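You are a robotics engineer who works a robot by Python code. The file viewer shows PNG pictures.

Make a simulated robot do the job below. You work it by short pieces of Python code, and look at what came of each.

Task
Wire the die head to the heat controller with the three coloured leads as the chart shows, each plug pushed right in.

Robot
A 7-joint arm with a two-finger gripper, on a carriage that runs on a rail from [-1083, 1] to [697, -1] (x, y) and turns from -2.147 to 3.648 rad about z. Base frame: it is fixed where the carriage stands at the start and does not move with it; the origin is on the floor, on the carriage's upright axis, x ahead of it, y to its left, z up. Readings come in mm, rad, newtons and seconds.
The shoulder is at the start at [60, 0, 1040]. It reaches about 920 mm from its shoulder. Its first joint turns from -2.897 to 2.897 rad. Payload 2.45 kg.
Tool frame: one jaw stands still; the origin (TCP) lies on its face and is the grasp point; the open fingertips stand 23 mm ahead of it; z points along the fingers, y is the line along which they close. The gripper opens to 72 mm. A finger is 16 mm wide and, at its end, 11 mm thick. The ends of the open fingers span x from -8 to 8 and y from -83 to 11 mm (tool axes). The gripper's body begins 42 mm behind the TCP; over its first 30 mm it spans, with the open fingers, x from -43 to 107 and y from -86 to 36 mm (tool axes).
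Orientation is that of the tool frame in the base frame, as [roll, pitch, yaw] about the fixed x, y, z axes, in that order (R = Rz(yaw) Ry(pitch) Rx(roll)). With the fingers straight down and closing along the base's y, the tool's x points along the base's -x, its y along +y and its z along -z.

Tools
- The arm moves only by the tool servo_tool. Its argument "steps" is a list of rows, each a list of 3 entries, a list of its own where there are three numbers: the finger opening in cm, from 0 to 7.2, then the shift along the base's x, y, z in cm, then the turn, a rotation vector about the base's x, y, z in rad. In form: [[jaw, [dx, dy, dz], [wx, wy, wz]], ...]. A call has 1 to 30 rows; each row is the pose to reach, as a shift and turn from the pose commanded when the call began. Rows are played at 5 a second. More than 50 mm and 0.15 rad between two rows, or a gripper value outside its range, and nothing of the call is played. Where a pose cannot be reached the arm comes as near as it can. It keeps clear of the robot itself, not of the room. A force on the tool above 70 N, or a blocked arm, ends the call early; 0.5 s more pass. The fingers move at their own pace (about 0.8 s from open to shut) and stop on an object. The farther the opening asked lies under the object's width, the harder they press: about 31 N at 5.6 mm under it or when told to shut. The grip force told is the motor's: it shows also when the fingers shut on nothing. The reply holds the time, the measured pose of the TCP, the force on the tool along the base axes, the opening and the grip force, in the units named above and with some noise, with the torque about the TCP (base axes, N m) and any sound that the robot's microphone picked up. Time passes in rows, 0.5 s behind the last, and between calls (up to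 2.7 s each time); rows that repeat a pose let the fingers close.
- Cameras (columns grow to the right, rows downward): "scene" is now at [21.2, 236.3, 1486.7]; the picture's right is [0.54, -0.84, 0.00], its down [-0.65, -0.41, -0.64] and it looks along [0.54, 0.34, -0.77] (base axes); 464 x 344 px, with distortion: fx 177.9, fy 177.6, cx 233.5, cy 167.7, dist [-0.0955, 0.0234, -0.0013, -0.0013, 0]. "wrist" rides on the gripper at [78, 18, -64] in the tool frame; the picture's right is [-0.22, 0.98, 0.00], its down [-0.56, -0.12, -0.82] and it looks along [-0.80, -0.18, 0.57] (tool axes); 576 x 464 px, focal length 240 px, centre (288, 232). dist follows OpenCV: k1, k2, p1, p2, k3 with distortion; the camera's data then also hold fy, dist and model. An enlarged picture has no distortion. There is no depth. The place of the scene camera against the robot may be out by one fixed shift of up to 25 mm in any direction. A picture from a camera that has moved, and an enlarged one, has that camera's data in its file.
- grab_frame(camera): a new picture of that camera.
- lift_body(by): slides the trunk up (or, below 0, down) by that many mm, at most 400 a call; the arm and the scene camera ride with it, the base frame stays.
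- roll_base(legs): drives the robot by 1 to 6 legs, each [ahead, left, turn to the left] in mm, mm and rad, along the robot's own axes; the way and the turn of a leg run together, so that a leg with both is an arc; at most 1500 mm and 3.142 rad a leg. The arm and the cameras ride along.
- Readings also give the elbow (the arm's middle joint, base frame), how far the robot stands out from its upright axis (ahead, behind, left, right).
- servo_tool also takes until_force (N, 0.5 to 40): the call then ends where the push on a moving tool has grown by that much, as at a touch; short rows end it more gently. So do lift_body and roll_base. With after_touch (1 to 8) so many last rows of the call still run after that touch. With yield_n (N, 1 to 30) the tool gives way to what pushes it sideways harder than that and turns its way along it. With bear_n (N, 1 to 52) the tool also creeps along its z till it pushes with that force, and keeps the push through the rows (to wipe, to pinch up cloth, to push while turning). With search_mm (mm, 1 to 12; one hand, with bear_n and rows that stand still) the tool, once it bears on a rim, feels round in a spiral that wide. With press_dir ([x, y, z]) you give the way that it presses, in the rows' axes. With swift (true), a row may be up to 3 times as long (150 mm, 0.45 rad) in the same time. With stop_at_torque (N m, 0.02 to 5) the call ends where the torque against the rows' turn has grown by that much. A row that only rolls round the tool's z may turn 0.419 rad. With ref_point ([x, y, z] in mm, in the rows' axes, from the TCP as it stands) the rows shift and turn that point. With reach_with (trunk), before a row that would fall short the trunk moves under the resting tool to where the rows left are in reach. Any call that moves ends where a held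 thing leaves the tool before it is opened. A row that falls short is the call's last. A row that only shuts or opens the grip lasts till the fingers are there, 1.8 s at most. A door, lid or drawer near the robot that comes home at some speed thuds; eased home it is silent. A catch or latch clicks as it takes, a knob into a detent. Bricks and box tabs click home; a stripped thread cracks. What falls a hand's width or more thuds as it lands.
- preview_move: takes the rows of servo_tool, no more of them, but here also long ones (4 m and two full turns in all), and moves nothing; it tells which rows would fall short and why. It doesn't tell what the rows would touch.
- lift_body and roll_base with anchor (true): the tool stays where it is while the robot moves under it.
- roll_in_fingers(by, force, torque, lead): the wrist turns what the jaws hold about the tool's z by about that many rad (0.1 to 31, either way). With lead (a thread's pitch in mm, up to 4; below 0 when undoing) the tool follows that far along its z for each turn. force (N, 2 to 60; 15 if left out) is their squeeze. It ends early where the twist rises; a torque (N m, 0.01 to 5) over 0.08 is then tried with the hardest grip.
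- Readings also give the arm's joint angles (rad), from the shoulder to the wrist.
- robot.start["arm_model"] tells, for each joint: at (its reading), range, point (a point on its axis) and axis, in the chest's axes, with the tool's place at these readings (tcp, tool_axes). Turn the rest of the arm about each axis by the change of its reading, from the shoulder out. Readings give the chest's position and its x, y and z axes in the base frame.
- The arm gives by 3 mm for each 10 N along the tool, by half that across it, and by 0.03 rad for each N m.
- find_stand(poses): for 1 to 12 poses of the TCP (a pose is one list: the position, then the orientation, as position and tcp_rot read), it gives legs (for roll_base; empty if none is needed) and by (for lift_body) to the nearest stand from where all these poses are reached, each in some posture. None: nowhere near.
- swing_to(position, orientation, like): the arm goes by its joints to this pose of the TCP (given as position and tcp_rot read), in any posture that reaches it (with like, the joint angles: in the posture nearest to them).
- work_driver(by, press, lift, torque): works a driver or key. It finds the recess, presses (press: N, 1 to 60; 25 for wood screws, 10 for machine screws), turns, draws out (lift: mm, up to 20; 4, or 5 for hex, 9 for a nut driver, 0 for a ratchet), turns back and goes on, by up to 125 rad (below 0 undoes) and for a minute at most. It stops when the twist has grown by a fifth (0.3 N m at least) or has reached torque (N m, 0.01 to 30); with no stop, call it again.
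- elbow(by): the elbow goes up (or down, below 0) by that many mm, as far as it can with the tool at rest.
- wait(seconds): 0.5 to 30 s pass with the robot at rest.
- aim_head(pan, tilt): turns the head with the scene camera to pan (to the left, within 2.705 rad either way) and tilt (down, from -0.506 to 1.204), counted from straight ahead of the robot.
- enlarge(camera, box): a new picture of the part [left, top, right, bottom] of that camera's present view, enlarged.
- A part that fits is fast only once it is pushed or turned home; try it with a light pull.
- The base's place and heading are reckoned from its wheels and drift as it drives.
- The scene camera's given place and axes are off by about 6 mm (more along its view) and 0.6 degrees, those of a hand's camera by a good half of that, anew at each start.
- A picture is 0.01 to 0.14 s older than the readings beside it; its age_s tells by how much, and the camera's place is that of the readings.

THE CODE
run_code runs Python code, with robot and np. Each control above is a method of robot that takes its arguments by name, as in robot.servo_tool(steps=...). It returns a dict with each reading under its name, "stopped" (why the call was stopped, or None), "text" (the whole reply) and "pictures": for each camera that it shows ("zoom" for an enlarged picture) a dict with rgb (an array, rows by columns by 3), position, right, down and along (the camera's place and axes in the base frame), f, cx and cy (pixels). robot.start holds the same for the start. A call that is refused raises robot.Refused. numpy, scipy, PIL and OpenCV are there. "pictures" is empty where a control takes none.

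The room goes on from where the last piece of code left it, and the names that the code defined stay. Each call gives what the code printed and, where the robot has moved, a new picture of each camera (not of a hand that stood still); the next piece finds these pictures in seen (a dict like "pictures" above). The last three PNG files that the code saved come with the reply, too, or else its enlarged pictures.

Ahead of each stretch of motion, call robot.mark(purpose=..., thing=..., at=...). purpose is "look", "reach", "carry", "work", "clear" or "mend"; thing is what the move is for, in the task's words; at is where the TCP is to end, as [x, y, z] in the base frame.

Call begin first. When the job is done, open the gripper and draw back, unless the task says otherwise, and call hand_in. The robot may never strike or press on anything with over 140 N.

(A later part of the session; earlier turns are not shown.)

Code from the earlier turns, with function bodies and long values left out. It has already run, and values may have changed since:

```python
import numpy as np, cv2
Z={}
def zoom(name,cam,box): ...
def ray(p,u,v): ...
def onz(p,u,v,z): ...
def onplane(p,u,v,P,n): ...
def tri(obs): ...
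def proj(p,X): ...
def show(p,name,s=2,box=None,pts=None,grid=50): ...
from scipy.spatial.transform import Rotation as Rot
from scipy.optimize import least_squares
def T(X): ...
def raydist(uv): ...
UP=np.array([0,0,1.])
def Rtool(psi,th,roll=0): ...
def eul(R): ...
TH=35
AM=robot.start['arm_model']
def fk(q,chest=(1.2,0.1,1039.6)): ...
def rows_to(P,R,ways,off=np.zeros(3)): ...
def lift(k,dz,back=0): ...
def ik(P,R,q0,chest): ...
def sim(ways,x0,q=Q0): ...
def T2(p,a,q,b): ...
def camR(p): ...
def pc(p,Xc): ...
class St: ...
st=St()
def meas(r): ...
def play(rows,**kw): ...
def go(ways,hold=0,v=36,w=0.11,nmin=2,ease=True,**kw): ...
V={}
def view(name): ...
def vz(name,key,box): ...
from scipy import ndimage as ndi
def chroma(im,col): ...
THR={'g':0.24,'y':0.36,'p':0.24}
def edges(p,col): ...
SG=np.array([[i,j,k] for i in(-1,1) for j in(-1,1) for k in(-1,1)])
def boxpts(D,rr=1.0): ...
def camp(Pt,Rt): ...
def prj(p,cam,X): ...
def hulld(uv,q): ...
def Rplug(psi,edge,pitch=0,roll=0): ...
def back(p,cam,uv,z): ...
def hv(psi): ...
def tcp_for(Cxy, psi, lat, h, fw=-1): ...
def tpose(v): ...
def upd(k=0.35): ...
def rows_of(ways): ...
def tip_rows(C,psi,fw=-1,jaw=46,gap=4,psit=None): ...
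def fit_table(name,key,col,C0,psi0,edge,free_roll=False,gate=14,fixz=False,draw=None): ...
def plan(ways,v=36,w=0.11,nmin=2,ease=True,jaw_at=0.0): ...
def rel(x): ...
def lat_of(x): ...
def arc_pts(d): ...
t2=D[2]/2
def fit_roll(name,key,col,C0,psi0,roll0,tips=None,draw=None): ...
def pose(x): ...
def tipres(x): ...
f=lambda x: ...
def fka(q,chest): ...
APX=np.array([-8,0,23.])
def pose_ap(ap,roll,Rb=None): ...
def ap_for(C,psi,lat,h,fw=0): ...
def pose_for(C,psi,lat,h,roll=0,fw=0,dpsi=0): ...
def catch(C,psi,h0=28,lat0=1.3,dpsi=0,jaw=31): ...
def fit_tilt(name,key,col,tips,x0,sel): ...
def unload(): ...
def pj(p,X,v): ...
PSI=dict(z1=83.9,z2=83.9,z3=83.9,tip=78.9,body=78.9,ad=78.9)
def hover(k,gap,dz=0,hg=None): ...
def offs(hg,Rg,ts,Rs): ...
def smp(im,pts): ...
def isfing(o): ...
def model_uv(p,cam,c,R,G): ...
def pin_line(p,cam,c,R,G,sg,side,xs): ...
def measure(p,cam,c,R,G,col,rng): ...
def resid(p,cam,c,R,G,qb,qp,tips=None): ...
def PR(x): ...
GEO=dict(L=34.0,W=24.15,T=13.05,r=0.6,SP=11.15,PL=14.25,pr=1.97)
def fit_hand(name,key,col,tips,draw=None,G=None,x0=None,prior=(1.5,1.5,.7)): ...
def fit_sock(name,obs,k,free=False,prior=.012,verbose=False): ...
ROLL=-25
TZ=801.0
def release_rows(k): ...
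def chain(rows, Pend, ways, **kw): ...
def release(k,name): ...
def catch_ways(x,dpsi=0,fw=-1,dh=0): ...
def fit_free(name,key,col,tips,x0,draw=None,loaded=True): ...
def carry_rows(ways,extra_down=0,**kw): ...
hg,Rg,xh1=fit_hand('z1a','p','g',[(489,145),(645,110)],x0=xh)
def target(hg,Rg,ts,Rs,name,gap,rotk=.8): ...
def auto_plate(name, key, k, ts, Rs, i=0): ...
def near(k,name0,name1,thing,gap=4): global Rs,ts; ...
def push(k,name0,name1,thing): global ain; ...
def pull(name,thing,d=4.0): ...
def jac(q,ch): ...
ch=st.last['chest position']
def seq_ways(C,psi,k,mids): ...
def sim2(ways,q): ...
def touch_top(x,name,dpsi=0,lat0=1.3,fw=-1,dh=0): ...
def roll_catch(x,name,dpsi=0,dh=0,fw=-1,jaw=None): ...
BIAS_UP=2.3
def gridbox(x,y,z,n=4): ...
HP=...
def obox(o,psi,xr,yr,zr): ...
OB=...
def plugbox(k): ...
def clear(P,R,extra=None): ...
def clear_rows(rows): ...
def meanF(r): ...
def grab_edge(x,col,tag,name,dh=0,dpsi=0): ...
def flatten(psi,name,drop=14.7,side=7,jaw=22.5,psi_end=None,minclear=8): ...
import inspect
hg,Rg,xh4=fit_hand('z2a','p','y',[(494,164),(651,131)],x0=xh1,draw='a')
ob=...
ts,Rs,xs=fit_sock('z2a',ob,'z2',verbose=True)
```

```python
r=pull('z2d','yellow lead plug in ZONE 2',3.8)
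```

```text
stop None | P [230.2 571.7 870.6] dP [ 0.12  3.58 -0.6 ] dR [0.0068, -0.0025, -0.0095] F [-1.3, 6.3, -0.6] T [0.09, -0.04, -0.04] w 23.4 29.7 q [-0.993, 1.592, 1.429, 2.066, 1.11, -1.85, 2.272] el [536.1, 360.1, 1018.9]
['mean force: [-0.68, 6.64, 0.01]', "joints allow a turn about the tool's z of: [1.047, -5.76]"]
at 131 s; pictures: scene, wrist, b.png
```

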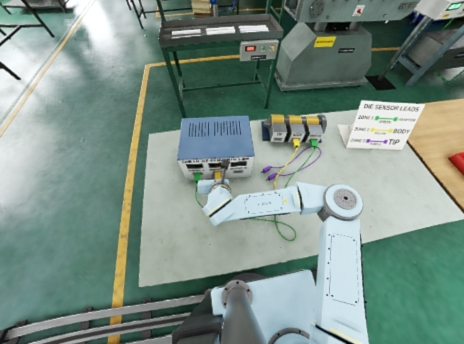

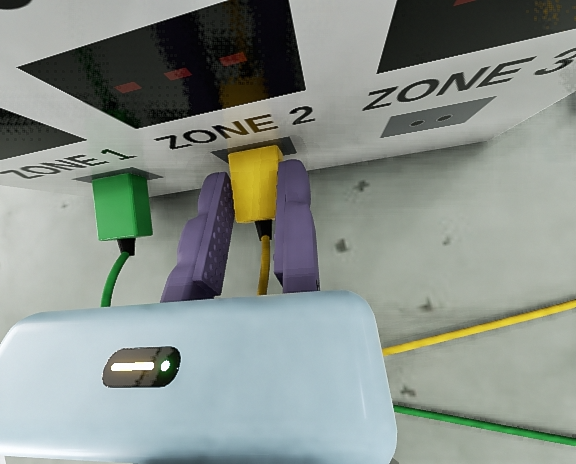

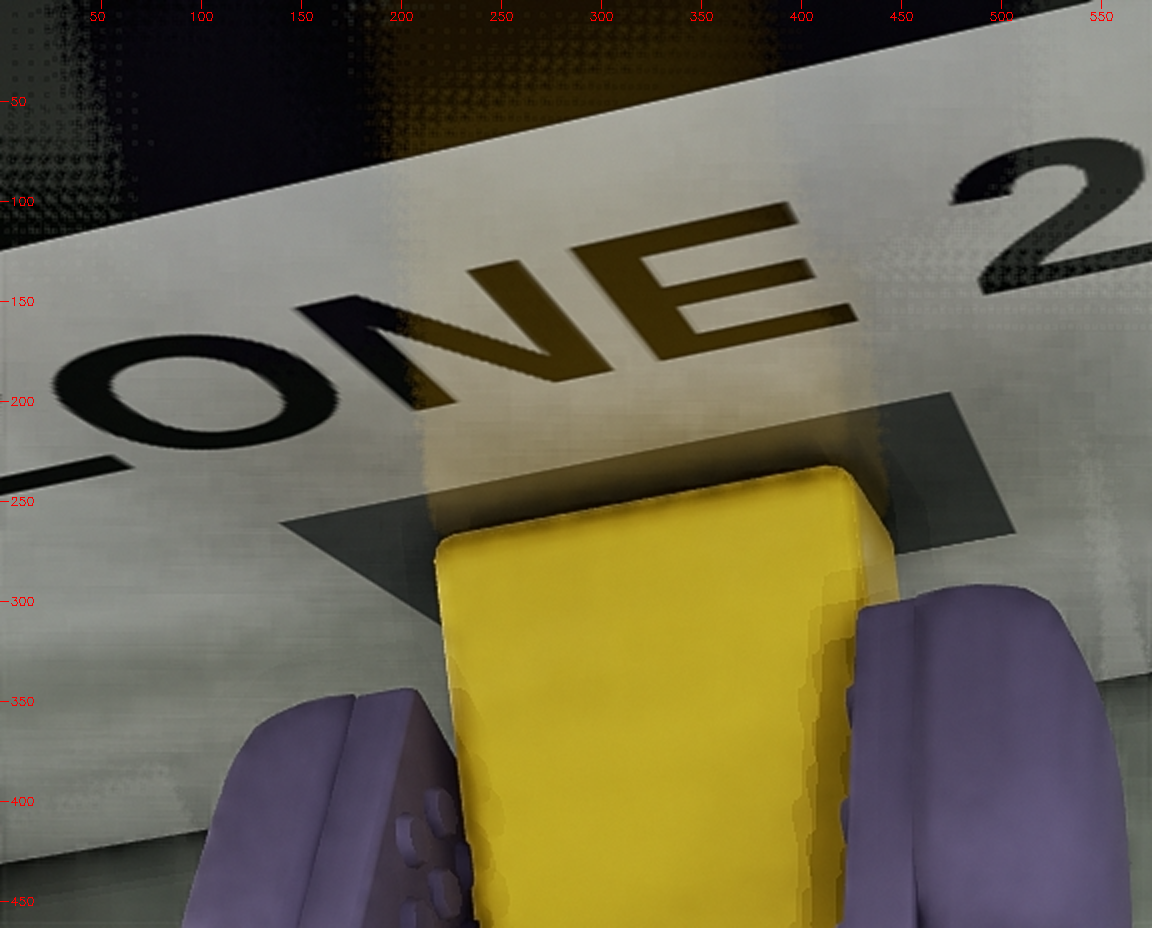

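```python
zoom('sg','scene',[245,135,335,215]);show(Z['sg'],'b')
```

```text
at 131 s; pictures: b.png
```

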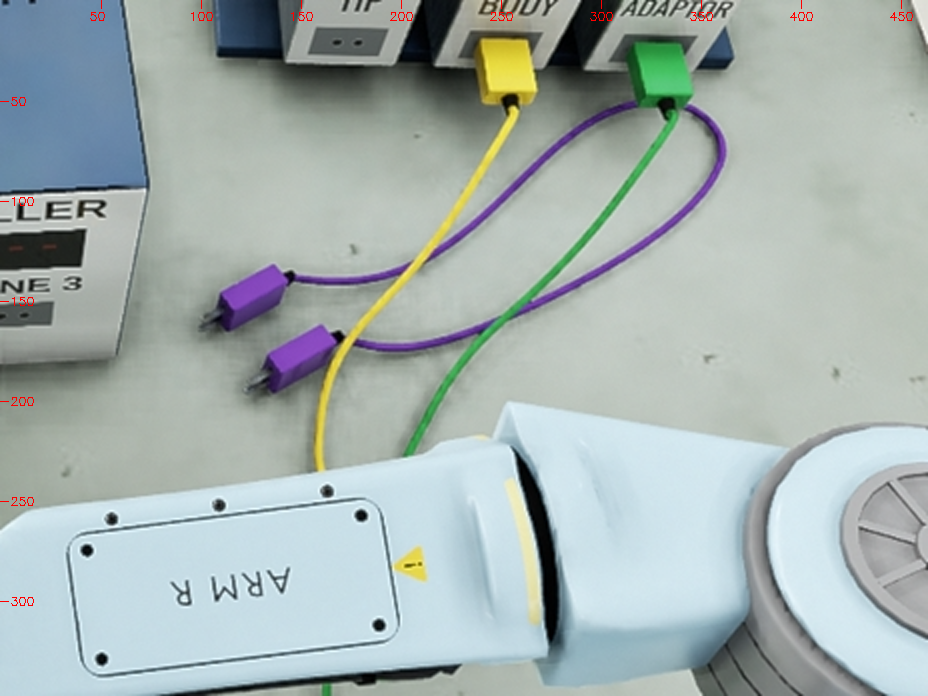

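```python
import types
fs=[k for k,v in globals().items() if isinstance(v,types.FunctionType)]
print(fs)
print({k:(v[0],v[1],v[2].tolist()) for k,v in OB.items()});print({k:(v.min(0),v.max(0)) for k,v in HP.items()},APX)
```

```text
['zoom', 'ray', 'onz', 'onplane', 'tri', 'proj', 'show', 'least_squares', 'T', 'raydist', 'Rtool', 'eul', 'fk', 'rows_to', 'lift', 'ik', 'sim', 'T2', 'camR', 'pc', 'res', 'meas', 'plan', 'play', 'go', 'view', 'vz', 'chroma', 'edges', 'boxpts', 'camp', 'prj', 'hulld', 'Rplug', 'back', 'tpose', 'hv', 'tcp_for', 'upd', 'rows_of', 'tip_rows', 'fit_table', 'rel', 'lat_of', 'arc_pts', 'fit_roll', 'pose', 'f', 'tipres', 'fka', 'pose_ap', 'ap_for', 'pose_for', 'catch', 'fit_tilt', 'unload', 'pj', 'hover', 'fit_hand', 'fit_sock', 'offs', 'smp', 'isfing', 'model_uv', 'pin_line', 'measure', 'resid', 'PR', 'target', 'release_rows', 'chain', 'release', 'touch_top', 'roll_catch', 'catch_ways', 'fit_free', 'flatten', 'carry_rows', 'auto_plate', 'near', 'push', 'pull', 'jac', 'seq_ways', 'sim2', 'gridbox', 'obox', 'plugbox', 'clear', 'clear_rows', 'meanF', 'grab_edge']
{'ctl': (array([223.71, 605.31,   0.  ]), 83.7, [[0.0, 210.0], [-132.0, 132.0], [800.0, 958.0]]), 'die': (array([584.5, 712.6,   0. ]), 78.5, [[0.0, 150.0], [-116.0, 116.0], [830.0, 905.0]]), 'dieplate': (array([584.5, 712.6,   0. ]), 78.5, [[22.0, 160.0], [-150.0, 135.0], [800.0, 815.0]]), 'plug_ad': (array([663.2, 697.5,   0. ]), 78.5, [[-46.0, 0.0], [-12.5, 12.5], [849.5, 863.0]]), 'plug_body': (array([584.5, 712.6,   0. ]), 78.5, [[-46.0, 0.0], [-12.5, 12.5], [849.5, 863.0]]), 'plug_z1': (array([143.2, 614.2,   0. ]), 83.7, [[-46.0, 0.0], [-12.5, 12.5], [849.5, 863.0]])}
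{'fingers': (array([ -9., -46., -42.]), array([ 9., 17., 23.])), 'body': (array([-20., -86., -72.]), array([ 20.,  28., -42.])), 'flange': (array([ -45.,  -37., -150.]), array([ 37.,  37., -66.])), 'wrist': (array([ -60.  ,  -60.  , -240.13]), array([  60.  ,   60.  , -121.87])), 'camera': (array([ 61.31,   2.46, -97.84]), array([112.58,  43.5 , -52.6 ]))} [-8.  0. 23.]
at 131 s; pictures: none, as the robot has not moved
```

```python
print(THR)
p=Z['sg']
def S(u,v,z): return onz(p,(u/2,v/2),z) if len(inspect.signature(onz).parameters)==3 else onz(p,u/2,v/2,z)
for nm,uv,z in [('p2 top front',(266,364),825),('p2 top back',(328,331),825),('p1 top front',(222,299),825),('p1 top back',(281,271),825),('boot2',(340,337),813),('yc1',(420,260),808),('yc2',(345,345),808),('yc3',(326,390),804),('yc4',(319,440),804),('yc5',(322,470),804),('bodyplug top front',(500,38),862.7),('tip',(347,42),856)]:
    print(nm,S(*uv,z))
```

```text
{'g': 0.24, 'y': 0.36, 'p': 0.24}
p2 top front [429.77 558.06 825.  ]
p2 top back [464.08 570.26 825.  ]
p1 top front [418.01 596.21 825.  ]
p1 top back [450.8  606.67 825.  ]
boot2 [473.21 571.77 813.  ]
yc1 [528.19 610.01 808.  ]
yc2 [476.17 569.4  808.  ]
yc3 [461.23 548.95 804.  ]
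yc4 [450.31 523.87 804.  ]
yc5 [447.32 508.67 804.  ]
bodyplug top front [586.15 701.18 862.7 ]
tip [511.23 716.98 856.  ]
at 131 s; pictures: none, as the robot has not moved
```

```python
plugbox('z2')
C=np.array([442.,573.]);psi=199.5
for nm,(P_,R_) in [('hover',pose_for(C,psi,1.3,50,ROLL,-22)),('touch',pose_for(C,psi,1.3,23,ROLL,-1)),('caught',pose_for(C,psi,17,14.7,ROLL,-1)),('flat',pose_for(C,psi,17,0,0,-1))]:
    print(nm,P_,clear(P_,R_))
C1=np.array([429.,610.]);psi1=197.5
for nm,(P_,R_) in [('hover',pose_for(C1,psi1,1.3,50,ROLL,-22)),('touch',pose_for(C1,psi1,1.3,23,ROLL,-1)),('caught',pose_for(C1,psi1,17,14.7,ROLL,-1)),('flat',pose_for(C1,psi1,17,0,0,-1))]:
    print(nm,P_,clear(P_,R_))
a=hv(PSI['z2']);rt=np.cross(a,UP);P=st.P+a*3.0
rel_ways=[(P,st.R,36),(P+rt*3,st.R,36),(P+rt*4+UP*10-a*3,st.R,36),(P+rt*4+UP*28-a*12,st.R,36)]
Ph,Rh=pose_for(C,psi,1.3,52,ROLL,-22)
print(Ph,t2)
ways=rel_ways+[(P+UP*48-a*26+rt*8,st.R,36),(np.array([290,515,925.]),Rtool(115,TH),28),(np.array([390,530,910.]),Rtool(160,TH,-12),28),(Ph,Rh,28)]
print(robot.preview_move(steps=rows_of(ways))['text'])
```

```text
hover [478.52 578.46 868.9 ] (55.1, 'flange', 'plug_body')
touch [458.73 571.45 841.9 ] (49.4, 'wrist', 'plug_ad')
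caught [453.49 586.25 833.6 ] (35.9, 'wrist', 'plug_ad')
flat [450.7  594.12 820.75] (8.7, 'wrist', 'plug_body')
hover [465.69 614.18 868.9 ] (31.2, 'flange', 'plug_body')
touch [445.66 607.87 841.9 ] (32.4, 'flange', 'plug_body')
caught [440.94 622.84 833.6 ] (19.0, 'wrist', 'plug_body')
flat [438.43 630.8  820.75] (-11.5, 'wrist', 'die')
[478.52 578.46 870.9 ] 6.55
every row is in reach
at 131 s; pictures: scene, wrist
```

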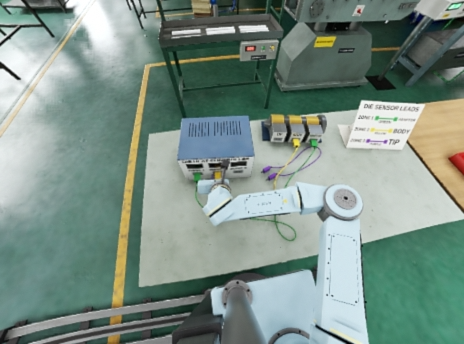

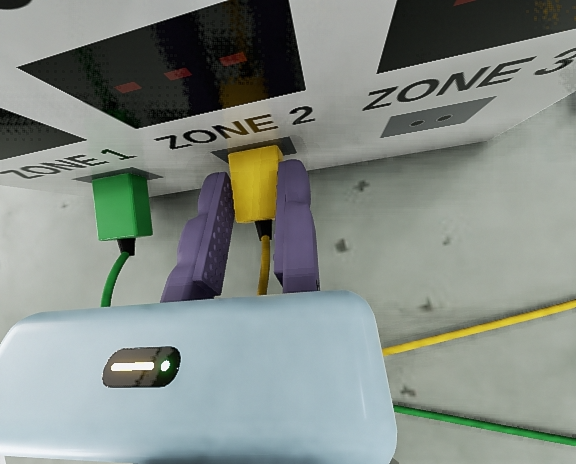

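```python
release('z2','yellow lead plug in ZONE 2')
rows=plan([(np.array([290,512,926.]),Rtool(115,TH),28),(np.array([395,528,912.]),Rtool(160,TH,-12),28),(np.array([462,562,888.]),Rtool(191,TH,-22),28),(Ph,Rh,28,22)],v=40,w=.13)
t_=robot.preview_move(steps=rows)['text'];c_=min(clear_rows(rows));print(len(rows),t_,c_)
if 'every row is in reach' in t_ and c_[0]>12:
    robot.mark(purpose='reach',thing='purple lead plug',at=list(map(float,Ph)))
    play(rows);upd(.5);view('p2a');show(vz('p2a','g',[200,55,360,215]),'a')
    zoom('sg','scene',[205,110,365,270]);show(Z['sg'],'b')
```

```text
stop None | P [220.4 529.7 929.3] dP [-1.54 -1.09 -1.9 ] dR [0.0011, 0.001, -0.0044] F [0.4, 0.7, 0.5] T [-0.04, -0.01, -0.01] w 35.4 0.1 q [-1.002, 1.464, 1.503, 2.197, 1.332, -1.986, 2.416] el [531.1, 361.6, 1070.8]
["joints allow a turn about the tool's z of: [0.698, -5.934]"]
20 every row is in reach (45.4, 'fingers', 'ctl')
stop None | P [479.7 579.9 872.2] dP [1.18 1.44 1.3 ] dR [-0.0001, 0.0052, -0.0002] F [0.1, 0.5, -0.1] T [0.0, -0.01, 0.01] w 27.4 0.1 q [-0.628, 1.813, 1.824, 1.126, 2.873, -1.897, -1.339] el [640.2, 261.0, 939.9]
["joints allow a turn about the tool's z of: [4.189, -2.094]"]
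at 137 s; pictures: scene, wrist, a.png, b.png
```

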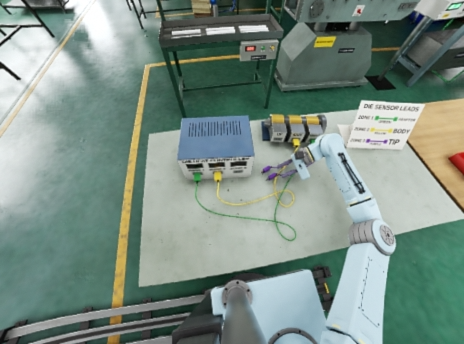

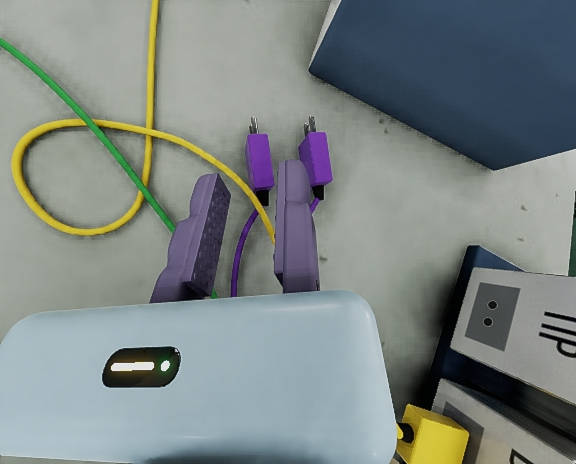

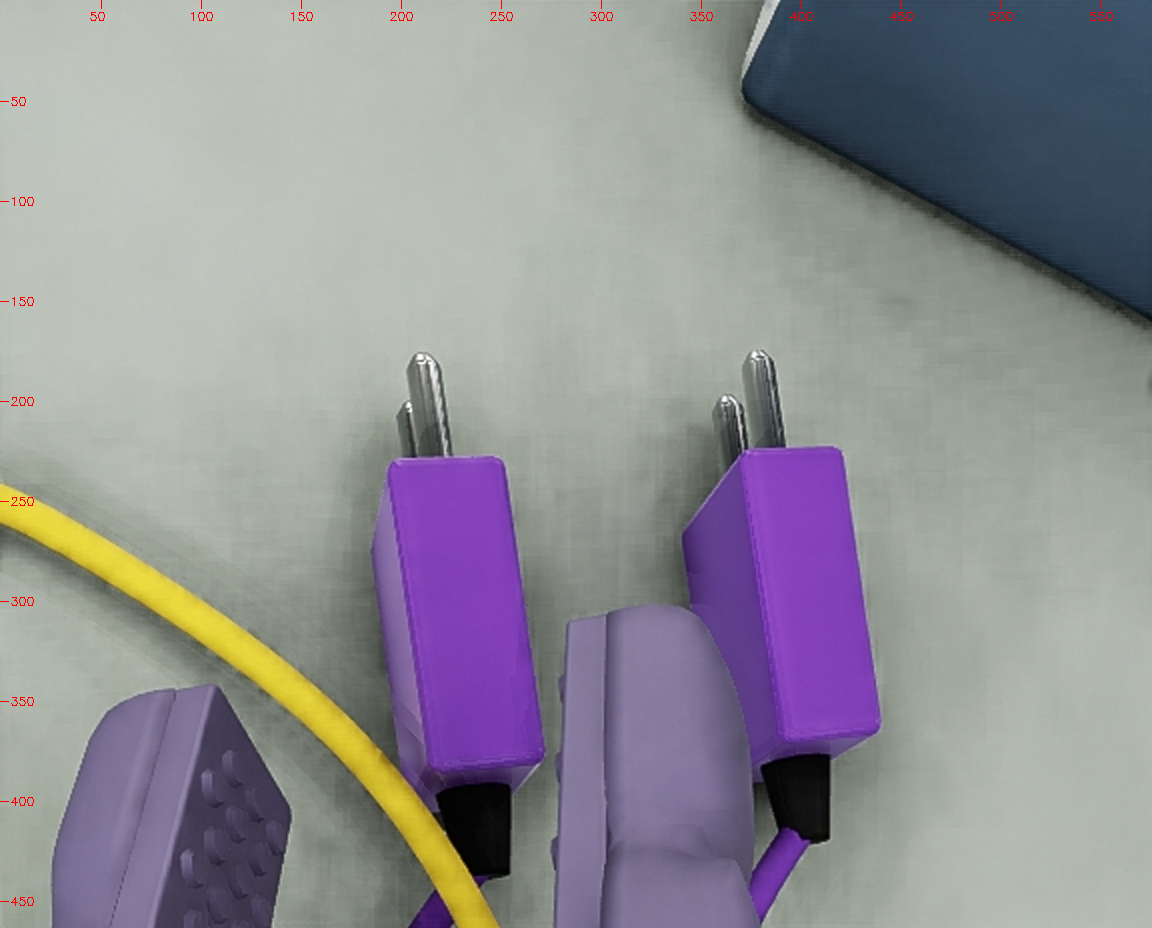

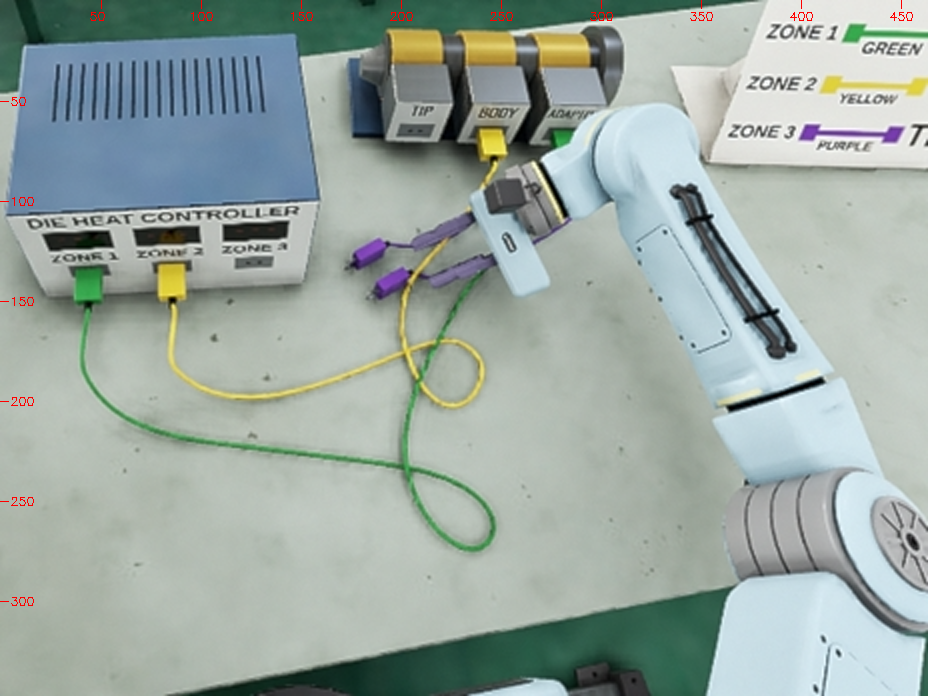

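```python
print(ch,[ (j['range']) for j in AM['joints']] if 'joints' in AM else AM.keys())
for i,r_ in enumerate(st.log): print(i,np.round(meas(r_)[0]),r_['joint angles'],r_['elbow'])
print(st.last['text'])
x=fit_table('p2a','g','p',[442,573],199.5,True,draw='a');rel(x)
x1=fit_table('p2a','g','p',[429,610],197.5,True,draw='b');rel(x1)
```

```text
[283.2, 0.0, 1028.5] dict_keys(['at', 'range', 'point', 'axis', 'slides', 'tcp', 'tool_axes'])
0 [320. 344. 948.] [-1.26, 0.625, 0.028, 2.189, 0.412, 1.372, -0.091] [425.0, 254.9, 1344.7]
1 [278. 332. 868.] [-1.333, 0.81, 0.049, 2.255, 0.695, 1.136, -0.204] [415.6, 312.3, 1294.6]
2 [261. 313. 839.] [-1.351, 0.885, 0.07, 2.3, 0.824, 1.042, -0.295] [415.3, 331.9, 1269.8]
3 [261. 306. 841.] [-1.365, 0.878, 0.066, 2.29, 0.735, 1.054, -0.274] [407.6, 330.9, 1271.9]
4 [262. 305. 847.] [-1.377, 0.864, 0.065, 2.278, 0.661, 1.075, -0.253] [403.9, 324.8, 1276.1]
5 [262. 302. 845.] [-1.375, 0.867, 0.065, 2.281, 0.667, 1.068, -0.258] [408.8, 327.1, 1274.4]
6 [250. 329. 822.] [-1.398, 0.942, 0.082, 2.183, 0.675, 1.077, -0.23] [400.2, 345.5, 1246.8]
7 [266. 301. 844.] [-1.354, 0.869, 0.075, 2.29, 0.672, 1.056, -0.257] [411.3, 324.2, 1275.4]
8 [259. 318. 825.] [-1.372, 0.929, 0.086, 2.224, 0.684, 1.049, -0.241] [407.5, 340.6, 1251.4]
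9 [258. 306. 838.] [-1.389, 0.895, 0.079, 2.239, 0.609, 1.073, -0.236] [400.7, 334.7, 1264.2]
10 [262. 298. 837.] [-1.175, 0.923, 0.229, 2.349, 0.84, 0.93, -0.73] [469.5, 322.5, 1255.1]
11 [264. 298. 849.] [-1.168, 0.894, 0.244, 2.353, 0.798, 0.946, -0.728] [466.5, 314.9, 1265.5]
12 [264. 304. 842.] [-1.098, 0.93, 0.278, 2.395, 0.998, 0.899, -0.834] [490.4, 315.0, 1252.9]
13 [264. 310. 834.] [-1.115, 0.942, 0.274, 2.374, 1.009, 0.881, -0.819] [487.3, 320.4, 1247.0]
14 [258. 324. 823.] [-1.351, 0.935, 0.106, 2.217, 0.717, 1.028, -0.227] [417.2, 345.4, 1248.8]
15 [665. 622. 870.] [-1.199, 1.002, -0.276, 1.618, 2.194, 0.696, 0.503] [485.2, 335.1, 1225.9]
16 [664. 646. 870.] [-1.173, 1.026, -0.222, 1.518, 2.126, 0.607, 0.63] [493.7, 335.4, 1219.1]
17 [668. 655. 872.] [-1.18, 1.045, -0.23, 1.473, 2.101, 0.586, 0.677] [492.7, 339.5, 1210.2]
18 [669. 663. 871.] [-1.173, 1.054, -0.213, 1.438, 2.068, 0.548, 0.723] [493.1, 338.6, 1208.3]
19 [669. 663. 871.] [-1.173, 1.054, -0.213, 1.438, 2.07, 0.546, 0.723] [493.1, 338.6, 1208.3]
20 [669. 663. 871.] [-1.175, 1.052, -0.215, 1.442, 2.075, 0.55, 0.717] [493.1, 338.6, 1208.3]
21 [656. 624. 930.] [-1.175, 0.876, -0.222, 1.632, 2.053, 0.569, 0.689] [479.5, 306.8, 1270.2]
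22 [273. 355. 861.] [-1.147, 0.864, 0.232, 2.3, 0.991, 0.998, -0.73] [471.2, 308.2, 1275.7]
23 [250. 348. 842.] [-1.176, 0.92, 0.257, 2.32, 1.105, 0.944, -0.805] [470.3, 322.9, 1253.8]
24 [246. 363. 838.] [-1.196, 0.941, 0.258, 2.271, 1.098, 0.946, -0.77] [462.2, 329.5, 1249.8]
25 [247. 366. 838.] [-1.197, 0.939, 0.251, 2.264, 1.094, 0.963, -0.77] [464.4, 329.6, 1251.7]
26 [246. 366. 834.] [-1.203, 0.944, 0.25, 2.262, 1.103, 0.953, -0.77] [463.3, 330.5, 1251.6]
27 [245. 380. 823.] [-1.395, 0.955, 0.093, 2.084, 0.768, 1.103, -0.14] [402.0, 347.5, 1241.7]
28 [146. 538. 871.] [-1.203, 1.623, 1.429, 2.054, 1.241, -2.105, 2.512] [453.9, 390.6, 1009.6]
29 [150. 563. 871.] [-1.187, 1.63, 1.454, 1.986, 1.182, -1.991, 2.391] [462.4, 390.8, 1007.1]
30 [151. 579. 871.] [-1.187, 1.623, 1.452, 1.936, 1.152, -1.92, 2.33] [458.8, 389.1, 1009.8]
31 [151. 579. 871.] [-1.187, 1.621, 1.45, 1.937, 1.154, -1.923, 2.335] [460.3, 390.8, 1010.9]
32 [142. 540. 933.] [-1.203, 1.475, 1.513, 2.061, 1.396, -2.068, 2.489] [453.5, 392.2, 1067.4]
33 [300. 484. 923.] [-0.494, 1.735, 1.698, 2.019, 2.178, -0.995, -0.59] [678.9, 223.1, 966.5]
34 [310. 492. 860.] [-0.494, 1.607, 1.379, 1.943, 2.431, -0.679, -1.311] [685.1, 226.3, 1013.1]
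35 [289. 488. 842.] [-0.532, 1.618, 1.337, 1.958, 2.367, -0.606, -1.292] [674.6, 236.8, 1005.8]
36 [287. 504. 833.] [-0.559, 1.644, 1.34, 1.904, 2.37, -0.623, -1.307] [665.2, 244.7, 993.4]
37 [286. 514. 822.] [-0.656, 1.667, 1.37, 1.705, 2.635, -1.007, -0.998] [639.7, 276.9, 990.1]
38 [582. 638. 870.] [-1.175, 0.939, -0.005, 1.717, 2.63, 0.574, 0.07] [480.4, 324.3, 1242.3]
39 [586. 662. 872.] [-1.203, 0.969, -0.037, 1.621, 2.581, 0.499, 0.187] [473.5, 336.0, 1233.8]
40 [589. 677. 871.] [-1.187, 0.997, -0.009, 1.545, 2.56, 0.436, 0.223] [479.8, 336.3, 1224.2]
41 [589. 677. 871.] [-1.19, 0.995, -0.012, 1.55, 2.564, 0.442, 0.22] [477.2, 334.2, 1222.5]
42 [577. 640. 932.] [-1.196, 0.817, -0.026, 1.73, 2.562, 0.447, 0.229] [463.3, 301.8, 1285.2]
43 [308. 532. 859.] [-1.04, 1.005, 0.435, 1.798, 0.799, 0.911, -0.152] [513.4, 319.1, 1219.2]
44 [283. 528. 842.] [-1.058, 1.045, 0.464, 1.819, 0.873, 0.843, -0.194] [507.7, 331.7, 1206.4]
45 [285. 543. 834.] [-1.082, 1.077, 0.45, 1.754, 0.845, 0.86, -0.166] [503.4, 337.1, 1197.1]
46 [285. 534. 822.] [-1.23, 1.066, 0.258, 1.658, 0.656, 1.093, 0.298] [460.7, 355.2, 1195.9]
47 [229. 529. 869.] [-0.988, 1.602, 1.405, 2.196, 1.159, -1.997, 2.417] [535.5, 357.6, 1015.8]
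48 [228. 556. 871.] [-0.99, 1.6, 1.428, 2.114, 1.127, -1.899, 2.318] [537.5, 361.0, 1012.1]
49 [230. 572. 871.] [-0.991, 1.592, 1.435, 2.063, 1.114, -1.838, 2.258] [532.9, 358.0, 1016.9]
50 [230. 572. 871.] [-0.993, 1.592, 1.429, 2.066, 1.11, -1.85, 2.272] [536.1, 360.1, 1018.9]
51 [220. 530. 929.] [-1.002, 1.464, 1.503, 2.197, 1.332, -1.986, 2.416] [531.1, 361.6, 1070.8]
52 [480. 580. 872.] [-0.628, 1.813, 1.824, 1.126, 2.873, -1.897, -1.339] [640.2, 261.0, 939.9]
clock: 137.1
position: [479.7, 579.9, 872.2]
tcp_rot: [2.453, -0.84, -2.254]
wrist_force: [0.1, 0.5, -0.1]
torque: [0.0, -0.01, 0.01]
width: 27.4
grasp_force: 0.1
joint angles: [-0.628, 1.813, 1.824, 1.126, 2.873, -1.897, -1.339]
elbow: [640.2, 261.0, 939.9]
joints allow a turn about the tool's z of: [4.189, -2.094]
trunk travel left (down, up): [-512.0, 78.0]
robot x, y, heading: [287.8, -1.2, -0.005]
stands out: [623.0, 1577.0, 654.0, 219.0]
chest position: [284.2, 0.2, 1029.2]
chest axes: [[1.0, -0.0001, 0.0], [0.0001, 1.0, 0.0001], [0.0, -0.0001, 1.0]]
head pan, tilt: [1.4, 1.049]
fit [440.58 570.08 797.34 200.55   0.  ] n 110 med 0.14
apex [462.85 582.29 853.69] lat 3.62 fw -25.13 h 56.36
fit [447.13 597.31 832.42 200.4    0.  ] n 104 med 0.12
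apex [462.85 582.29 853.69] lat -19.56 fw -9.50 h 21.27
at 137 s; pictures: a.png, b.png
```

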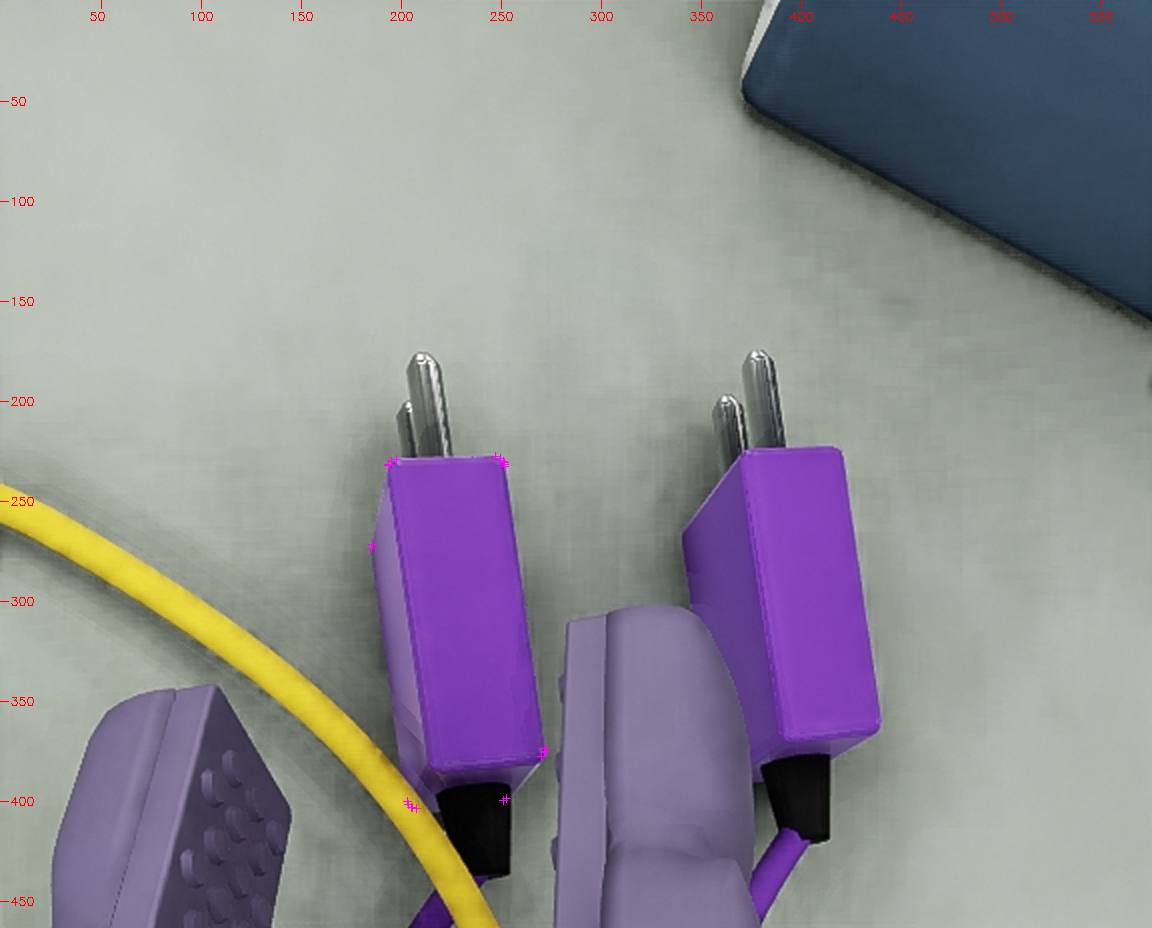

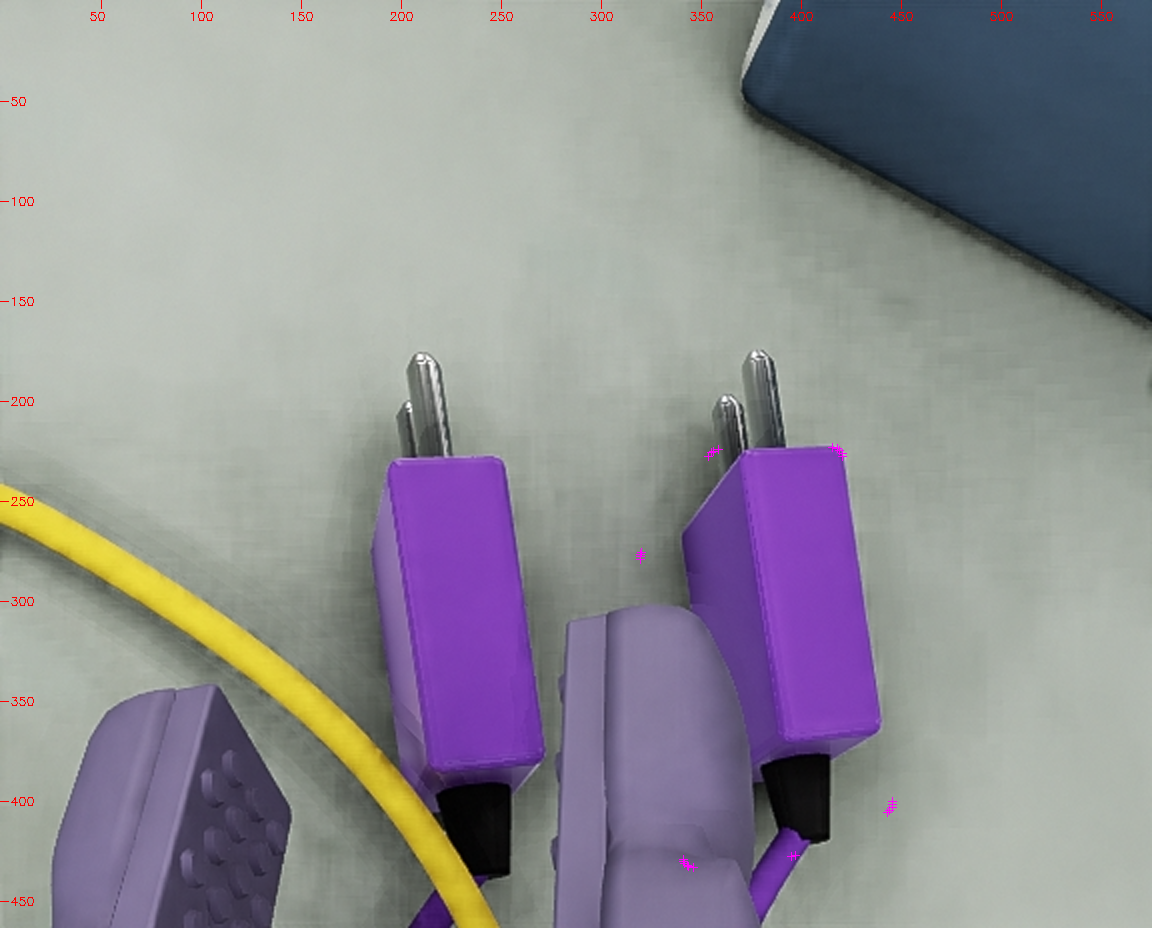

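```python
print(AM['range'])
RNG=np.array(AM['range'])
def ikl(P,R,q0,chest,q5=None):
    q0=np.array(q0,float)
    def r_(q):
        p,Rr,_=fk(q,chest);o=np.r_[(P-p)/300,Rot.from_matrix(R@Rr.T).as_rotvec(),(q-q0)*1e-3]
        return o if q5 is None else np.r_[o,q[4]-q5]
    s=least_squares(r_,q0);return s.x,np.linalg.norm(s.fun[:6])
x=fit_table('p2a','g','p',[442,571],200.5,True,fixz=True,draw='a');rel(x)
C=x[:2];psi=x[3]
poses=[('now',st.P,st.R),('touch',*pose_for(C,psi,1.3,23,ROLL,-1)),('caught',*pose_for(C,psi,17,14.7,ROLL,-1)),('flat',*pose_for(C,psi,17,0,0,-1,-15)),('flat2',*pose_for(C,psi,17,0,0,-1,-25))]
for chz in (1029.2,1100):
  for q5 in (2.87,):
    q=np.array(st.last['joint angles'])
    for nm,P_,R_ in poses:
        q,e=ikl(P_,R_,q,(284.2,.2,chz),q5);pts=fk(q,(284.2,.2,chz))[2];print(chz,nm,np.round(q,2),round(e,4),'el',np.round(pts[3]),'wr',np.round(pts[5]))
pS=seen['scene']
for uv in ((140,285),(300,258),(400,239),(463,221)): print(onz(pS,*uv,801))
```

```text
[[-2.86234, 2.86234], [-1.46608, 2.05949], [-2.56563, 2.56563], [0.03491, 2.56563], [-2.86234, 2.86234], [-2.86234, 2.86234], [-3.00197, 3.00197]]
fit [442.42 569.83 801.   200.49   0.  ] n 109 med 0.14
apex [462.85 582.29 853.69] lat 4.52 fw -23.49 h 52.70
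1029.2 now [-0.62  1.81  1.82  1.14  2.87 -1.89 -1.34] 0.0 el [644. 262. 941.] wr [634. 587. 966.]
1029.2 touch [-0.6   1.8   1.68  1.21  2.87 -1.74 -1.46] 0.0 el [650. 255. 940.] wr [614. 579. 936.]
1029.2 caught [-0.65  1.81  1.69  1.14  2.87 -1.76 -1.47] 0.0 el [637. 269. 937.] wr [608. 594. 928.]
1029.2 flat [-0.67  1.77  1.61  1.11  2.87 -1.73 -1.02] 0.0 el [632. 278. 950.] wr [600. 602. 925.]
1029.2 flat2 [-0.59  1.68  1.44  1.26  2.87 -1.39 -1.09] 0.0 el [657. 257. 979.] wr [600. 573. 925.]
1100 now [-0.63  1.85  1.67  1.07  2.87 -1.79 -1.54] 0.0 el [638. 262. 993.] wr [634. 587. 966.]
1100 touch [-0.62  1.85  1.55  1.13  2.87 -1.67 -1.63] 0.0 el [639. 258. 989.] wr [614. 579. 936.]
1100 caught [-0.67  1.86  1.57  1.04  2.87 -1.7  -1.64] 0.0 el [624. 273. 983.] wr [608. 594. 928.]
1100 flat [-0.71  1.83  1.5   1.01  2.87 -1.67 -1.18] 0.0 el [618. 283. 994.] wr [600. 602. 925.]
1100 flat2 [-0.63  1.76  1.35  1.18  2.87 -1.34 -1.23] 0.0 el [ 644.  263. 1015.] wr [600. 573. 925.]
[-71.13 256.37 801.  ]
[465.59 249.08 801.  ]
[863.58 228.61 801.  ]
[1163.93  238.71  801.  ]
at 137 s; pictures: a.png
```

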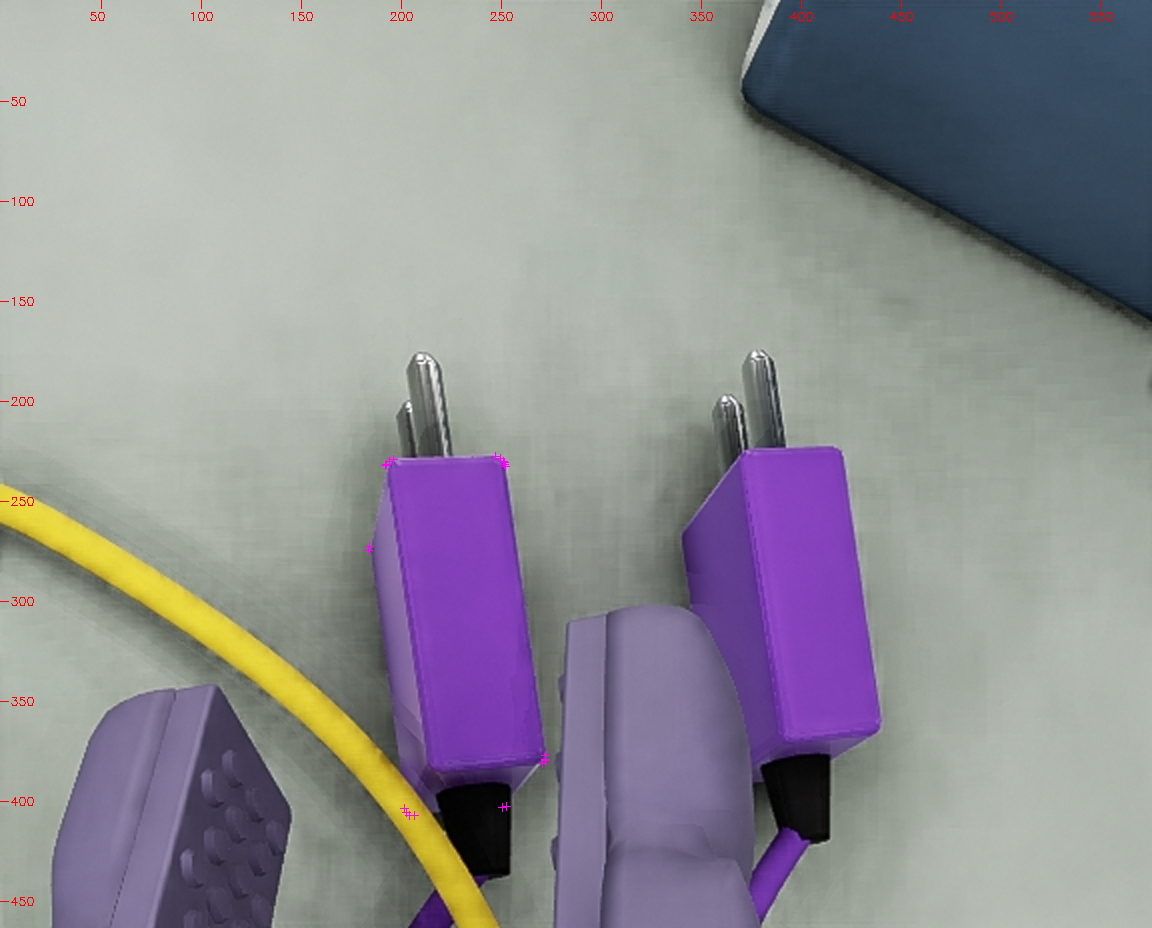

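```python
vz('p2a','h',[215,108,305,212]);vz('p2a','i',[270,108,360,212])
def fit6(name,key,col,C0,psi0,z0=None,draw=None,pr=(1.,1.)):
    v=V[name];p=v['z'][key];cam=camp(*tpose(v));G=GEO
    Rf=lambda x:Rplug(x[3],True,x[4],x[5]);x=np.array([C0[0],C0[1],(z0 or TZ)+12.05,psi0,0,0.])
    for rng in (12,6,3.5):
        qb,qp=measure(p,cam,x[:3],Rf(x),G,col,rng)
        s=least_squares(lambda x:np.r_[resid(p,cam,x[:3],Rf(x),G,qb,qp),x[4]/pr[0],x[5]/pr[1]],x,loss='soft_l1',f_scale=.6);x=s.x
    print('fit6',x,'table',round(x[2]-12.05,2),len(qb),len(qp),'med %.2f'%np.median(np.abs(s.fun)))
    if draw:
        X=np.array([[sx*(G['L']/2-.2),sy*(G['W']/2-.2),sz*(G['T']/2-.2)] for sx,sy,sz in SG])@Rf(x).T+x[:3]
        show(p,draw,pts=np.r_[prj(p,cam,X),qb[::3],np.array([e for _,_,e in qp])[::2]]-.5)
    return x
xa=fit6('p2a','h','p',[440.6,570.1],200.5,797.5,draw='a')
v=V['p2a'];cam=camp(*tpose(v));c1=back(v['z']['g'],cam,(812/2,594/2),821.5);print(c1)
xb_=fit6('p2a','i','p',c1,200.5,797.5,draw='b')
for k_ in ('y1b','y2a','y2b'):
    try: print(k_,fit_table(k_,'g','y',*([[283,528],200] if k_=='y1b' else [[290,488],200]),True))
    except Exception as e: print(e)
```

```text
fit6 [441.69 569.88 811.9  200.05   1.58   0.25] table 799.85 170 18 med 0.30
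[426.71 608.71 821.5 ]
fit6 [427.45 607.89 811.92 199.99   0.53  -0.1 ] table 799.87 139 24 med 0.27
fit [286.19 528.7  843.52 184.51   0.  ] n 117 med 0.2
y1b [286.19 528.7  843.52 184.51   0.  ]
fit [298.14 472.47 932.46 172.99   0.  ] n 52 med 1.74
y2a [298.14 472.47 932.46 172.99   0.  ]
fit [296.17 474.08 836.7  184.32   0.  ] n 96 med 0.17
y2b [296.17 474.08 836.7  184.32   0.  ]
at 137 s; pictures: a.png, b.png
```

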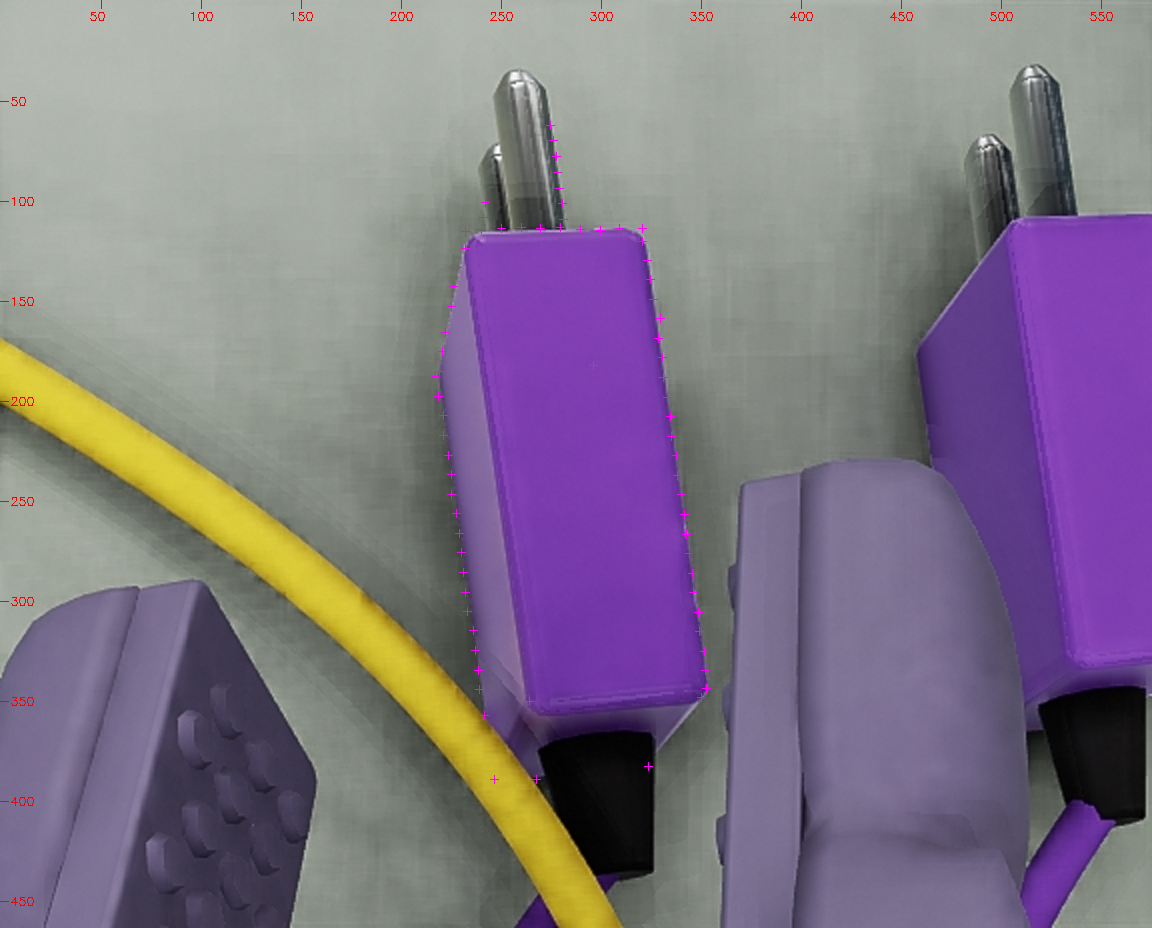

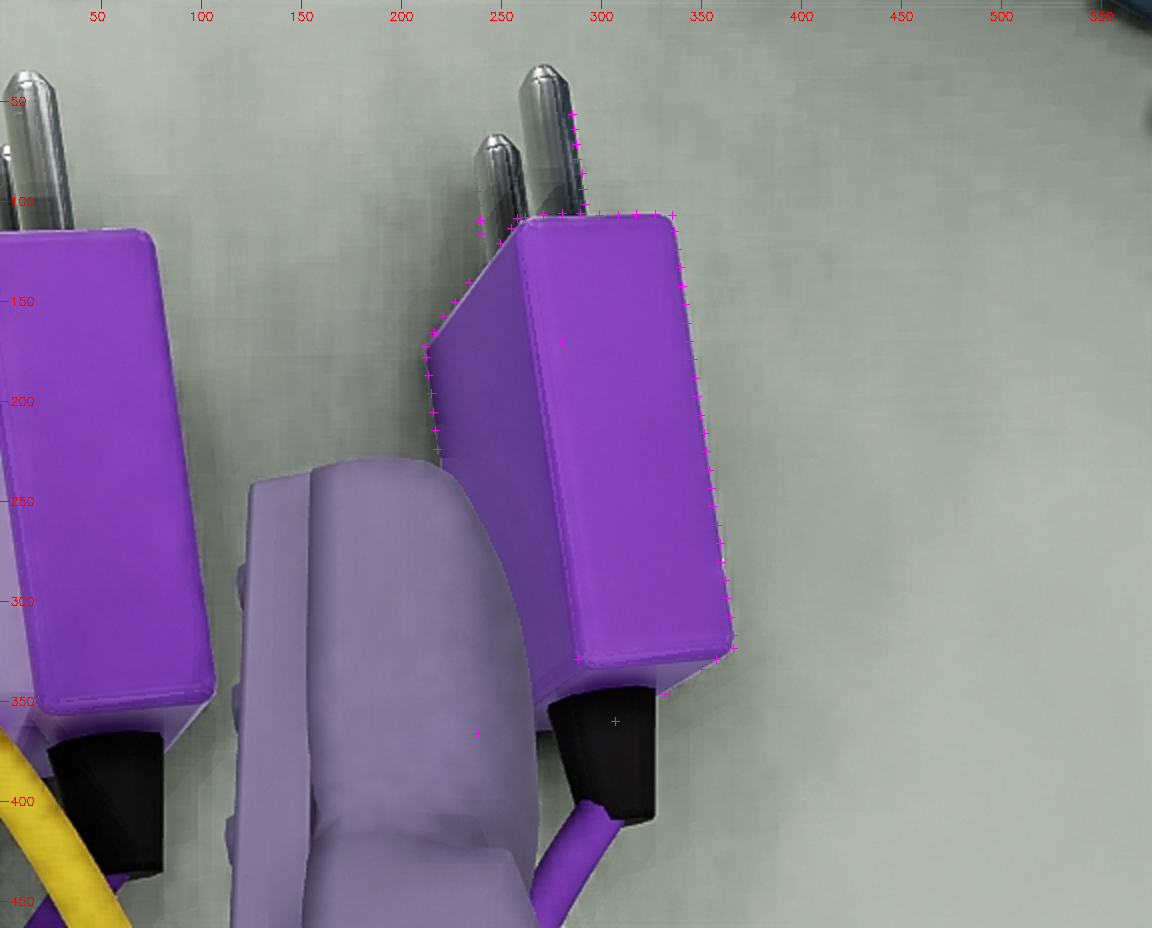

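```python
v=V['p2a'];cam=camp(*tpose(v))
def cable(key,col,seeds):
    p=v['z'][key];im=cv2.GaussianBlur(p['rgb'].astype(float),(0,0),.6);out=[]
    ch_=chroma(im,col);m=(ch_>.3).astype(np.uint8);dt=ndi.distance_transform_edt(m)
    for s_ in seeds:
        s_=np.array(s_,float);yy,xx=np.nonzero(m);k=(np.hypot(xx-s_[0],yy-s_[1])<28);Q=np.c_[xx[k],yy[k]].astype(float);c=Q.mean(0);t=np.linalg.svd(Q-c,full_matrices=False)[2][0];n=np.array([t[1],-t[0]])
        ts_=np.arange(-25,25.01,.1);pr=np.mean([ndi.map_coordinates(ch_,[(c[1]+t[1]*o+ts_*n[1]),(c[0]+t[0]*o+ts_*n[0])],order=1) for o in (-3,0,3)],0);ok=ts_[pr>pr.max()*.5];e0=c+ok[0]*n+.5;e1=c+ok[-1]*n+.5
        d=lambda u:(lambda w:w/np.linalg.norm(w))(cam[1]@np.array([(u[0]-p['cx'])/p['f'],(u[1]-p['cy'])/p['f'],1]))
        dm=d((e0+e1)/2);nn=np.cross(dm,d((e0+e1)/2+t));nn/=np.linalg.norm(nn);out.append((dm,abs((d(e0)-d(e1))@nn)))
    return out
def tozoom(key,uv):
    p=v['z'][key];f=v['full'];return (p['cx']+p['f']*(uv[0]-f['cx'])/f['f'],p['cy']+p['f']*(uv[1]-f['cy'])/f['f'])
vz('p2a','c1',[100,10,200,110]);vz('p2a','c2',[160,120,290,250])
for dm,a_ in cable('c1','y',[tozoom('c1',u) for u in ((154,30),(153,60),(152,90))]):
    L_=(802.5-cam[0][2])/dm[2];print('dia if on table',a_*L_,cam[0]+dm*L_);DIA=a_*L_
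for dm,a_ in cable('c2','y',[tozoom('c2',u) for u in ((175,140),(197,151),(215,162),(232,175),(245,188),(256,204),(264,217),(269,229))]):
    X=cam[0]+dm*DIA/a_;print(X,'lat %.1f fw %.1f h %.1f'%((X[:2]-xa[:2])@Rtool(200,TH)[:2,1],(X[:2]-xa[:2])@hv(200)[:2],X[2]-800))
print(cam[0]);show(v['z']['c2'],'a')
```

```text
dia if on table 4.158104364257761 [369.37 483.28 802.5 ]
dia if on table 4.147219601146008 [389.81 487.27 802.5 ]
dia if on table 4.115681462741868 [409.77 491.61 802.5 ]
[439.66 515.45 809.52] lat -50.5 fw 20.5 h 9.5
[443.02 529.95 810.93] lat -38.0 fw 12.4 h 10.9
[447.   542.1  810.99] lat -27.9 fw 4.5 h 11.0
[453.05 554.51 813.67] lat -18.3 fw -5.4 h 13.7
[460.51 564.32 819.45] lat -11.7 fw -15.8 h 19.4
[469.35 573.16 824.45] lat -6.4 fw -27.1 h 24.5
[475.99 579.9  821.27] lat -2.3 fw -35.7 h 21.3
[482.71 584.46 824.29] lat -0.3 fw -43.5 h 24.3
[498.37 560.35 971.79]
at 137 s; pictures: a.png
```

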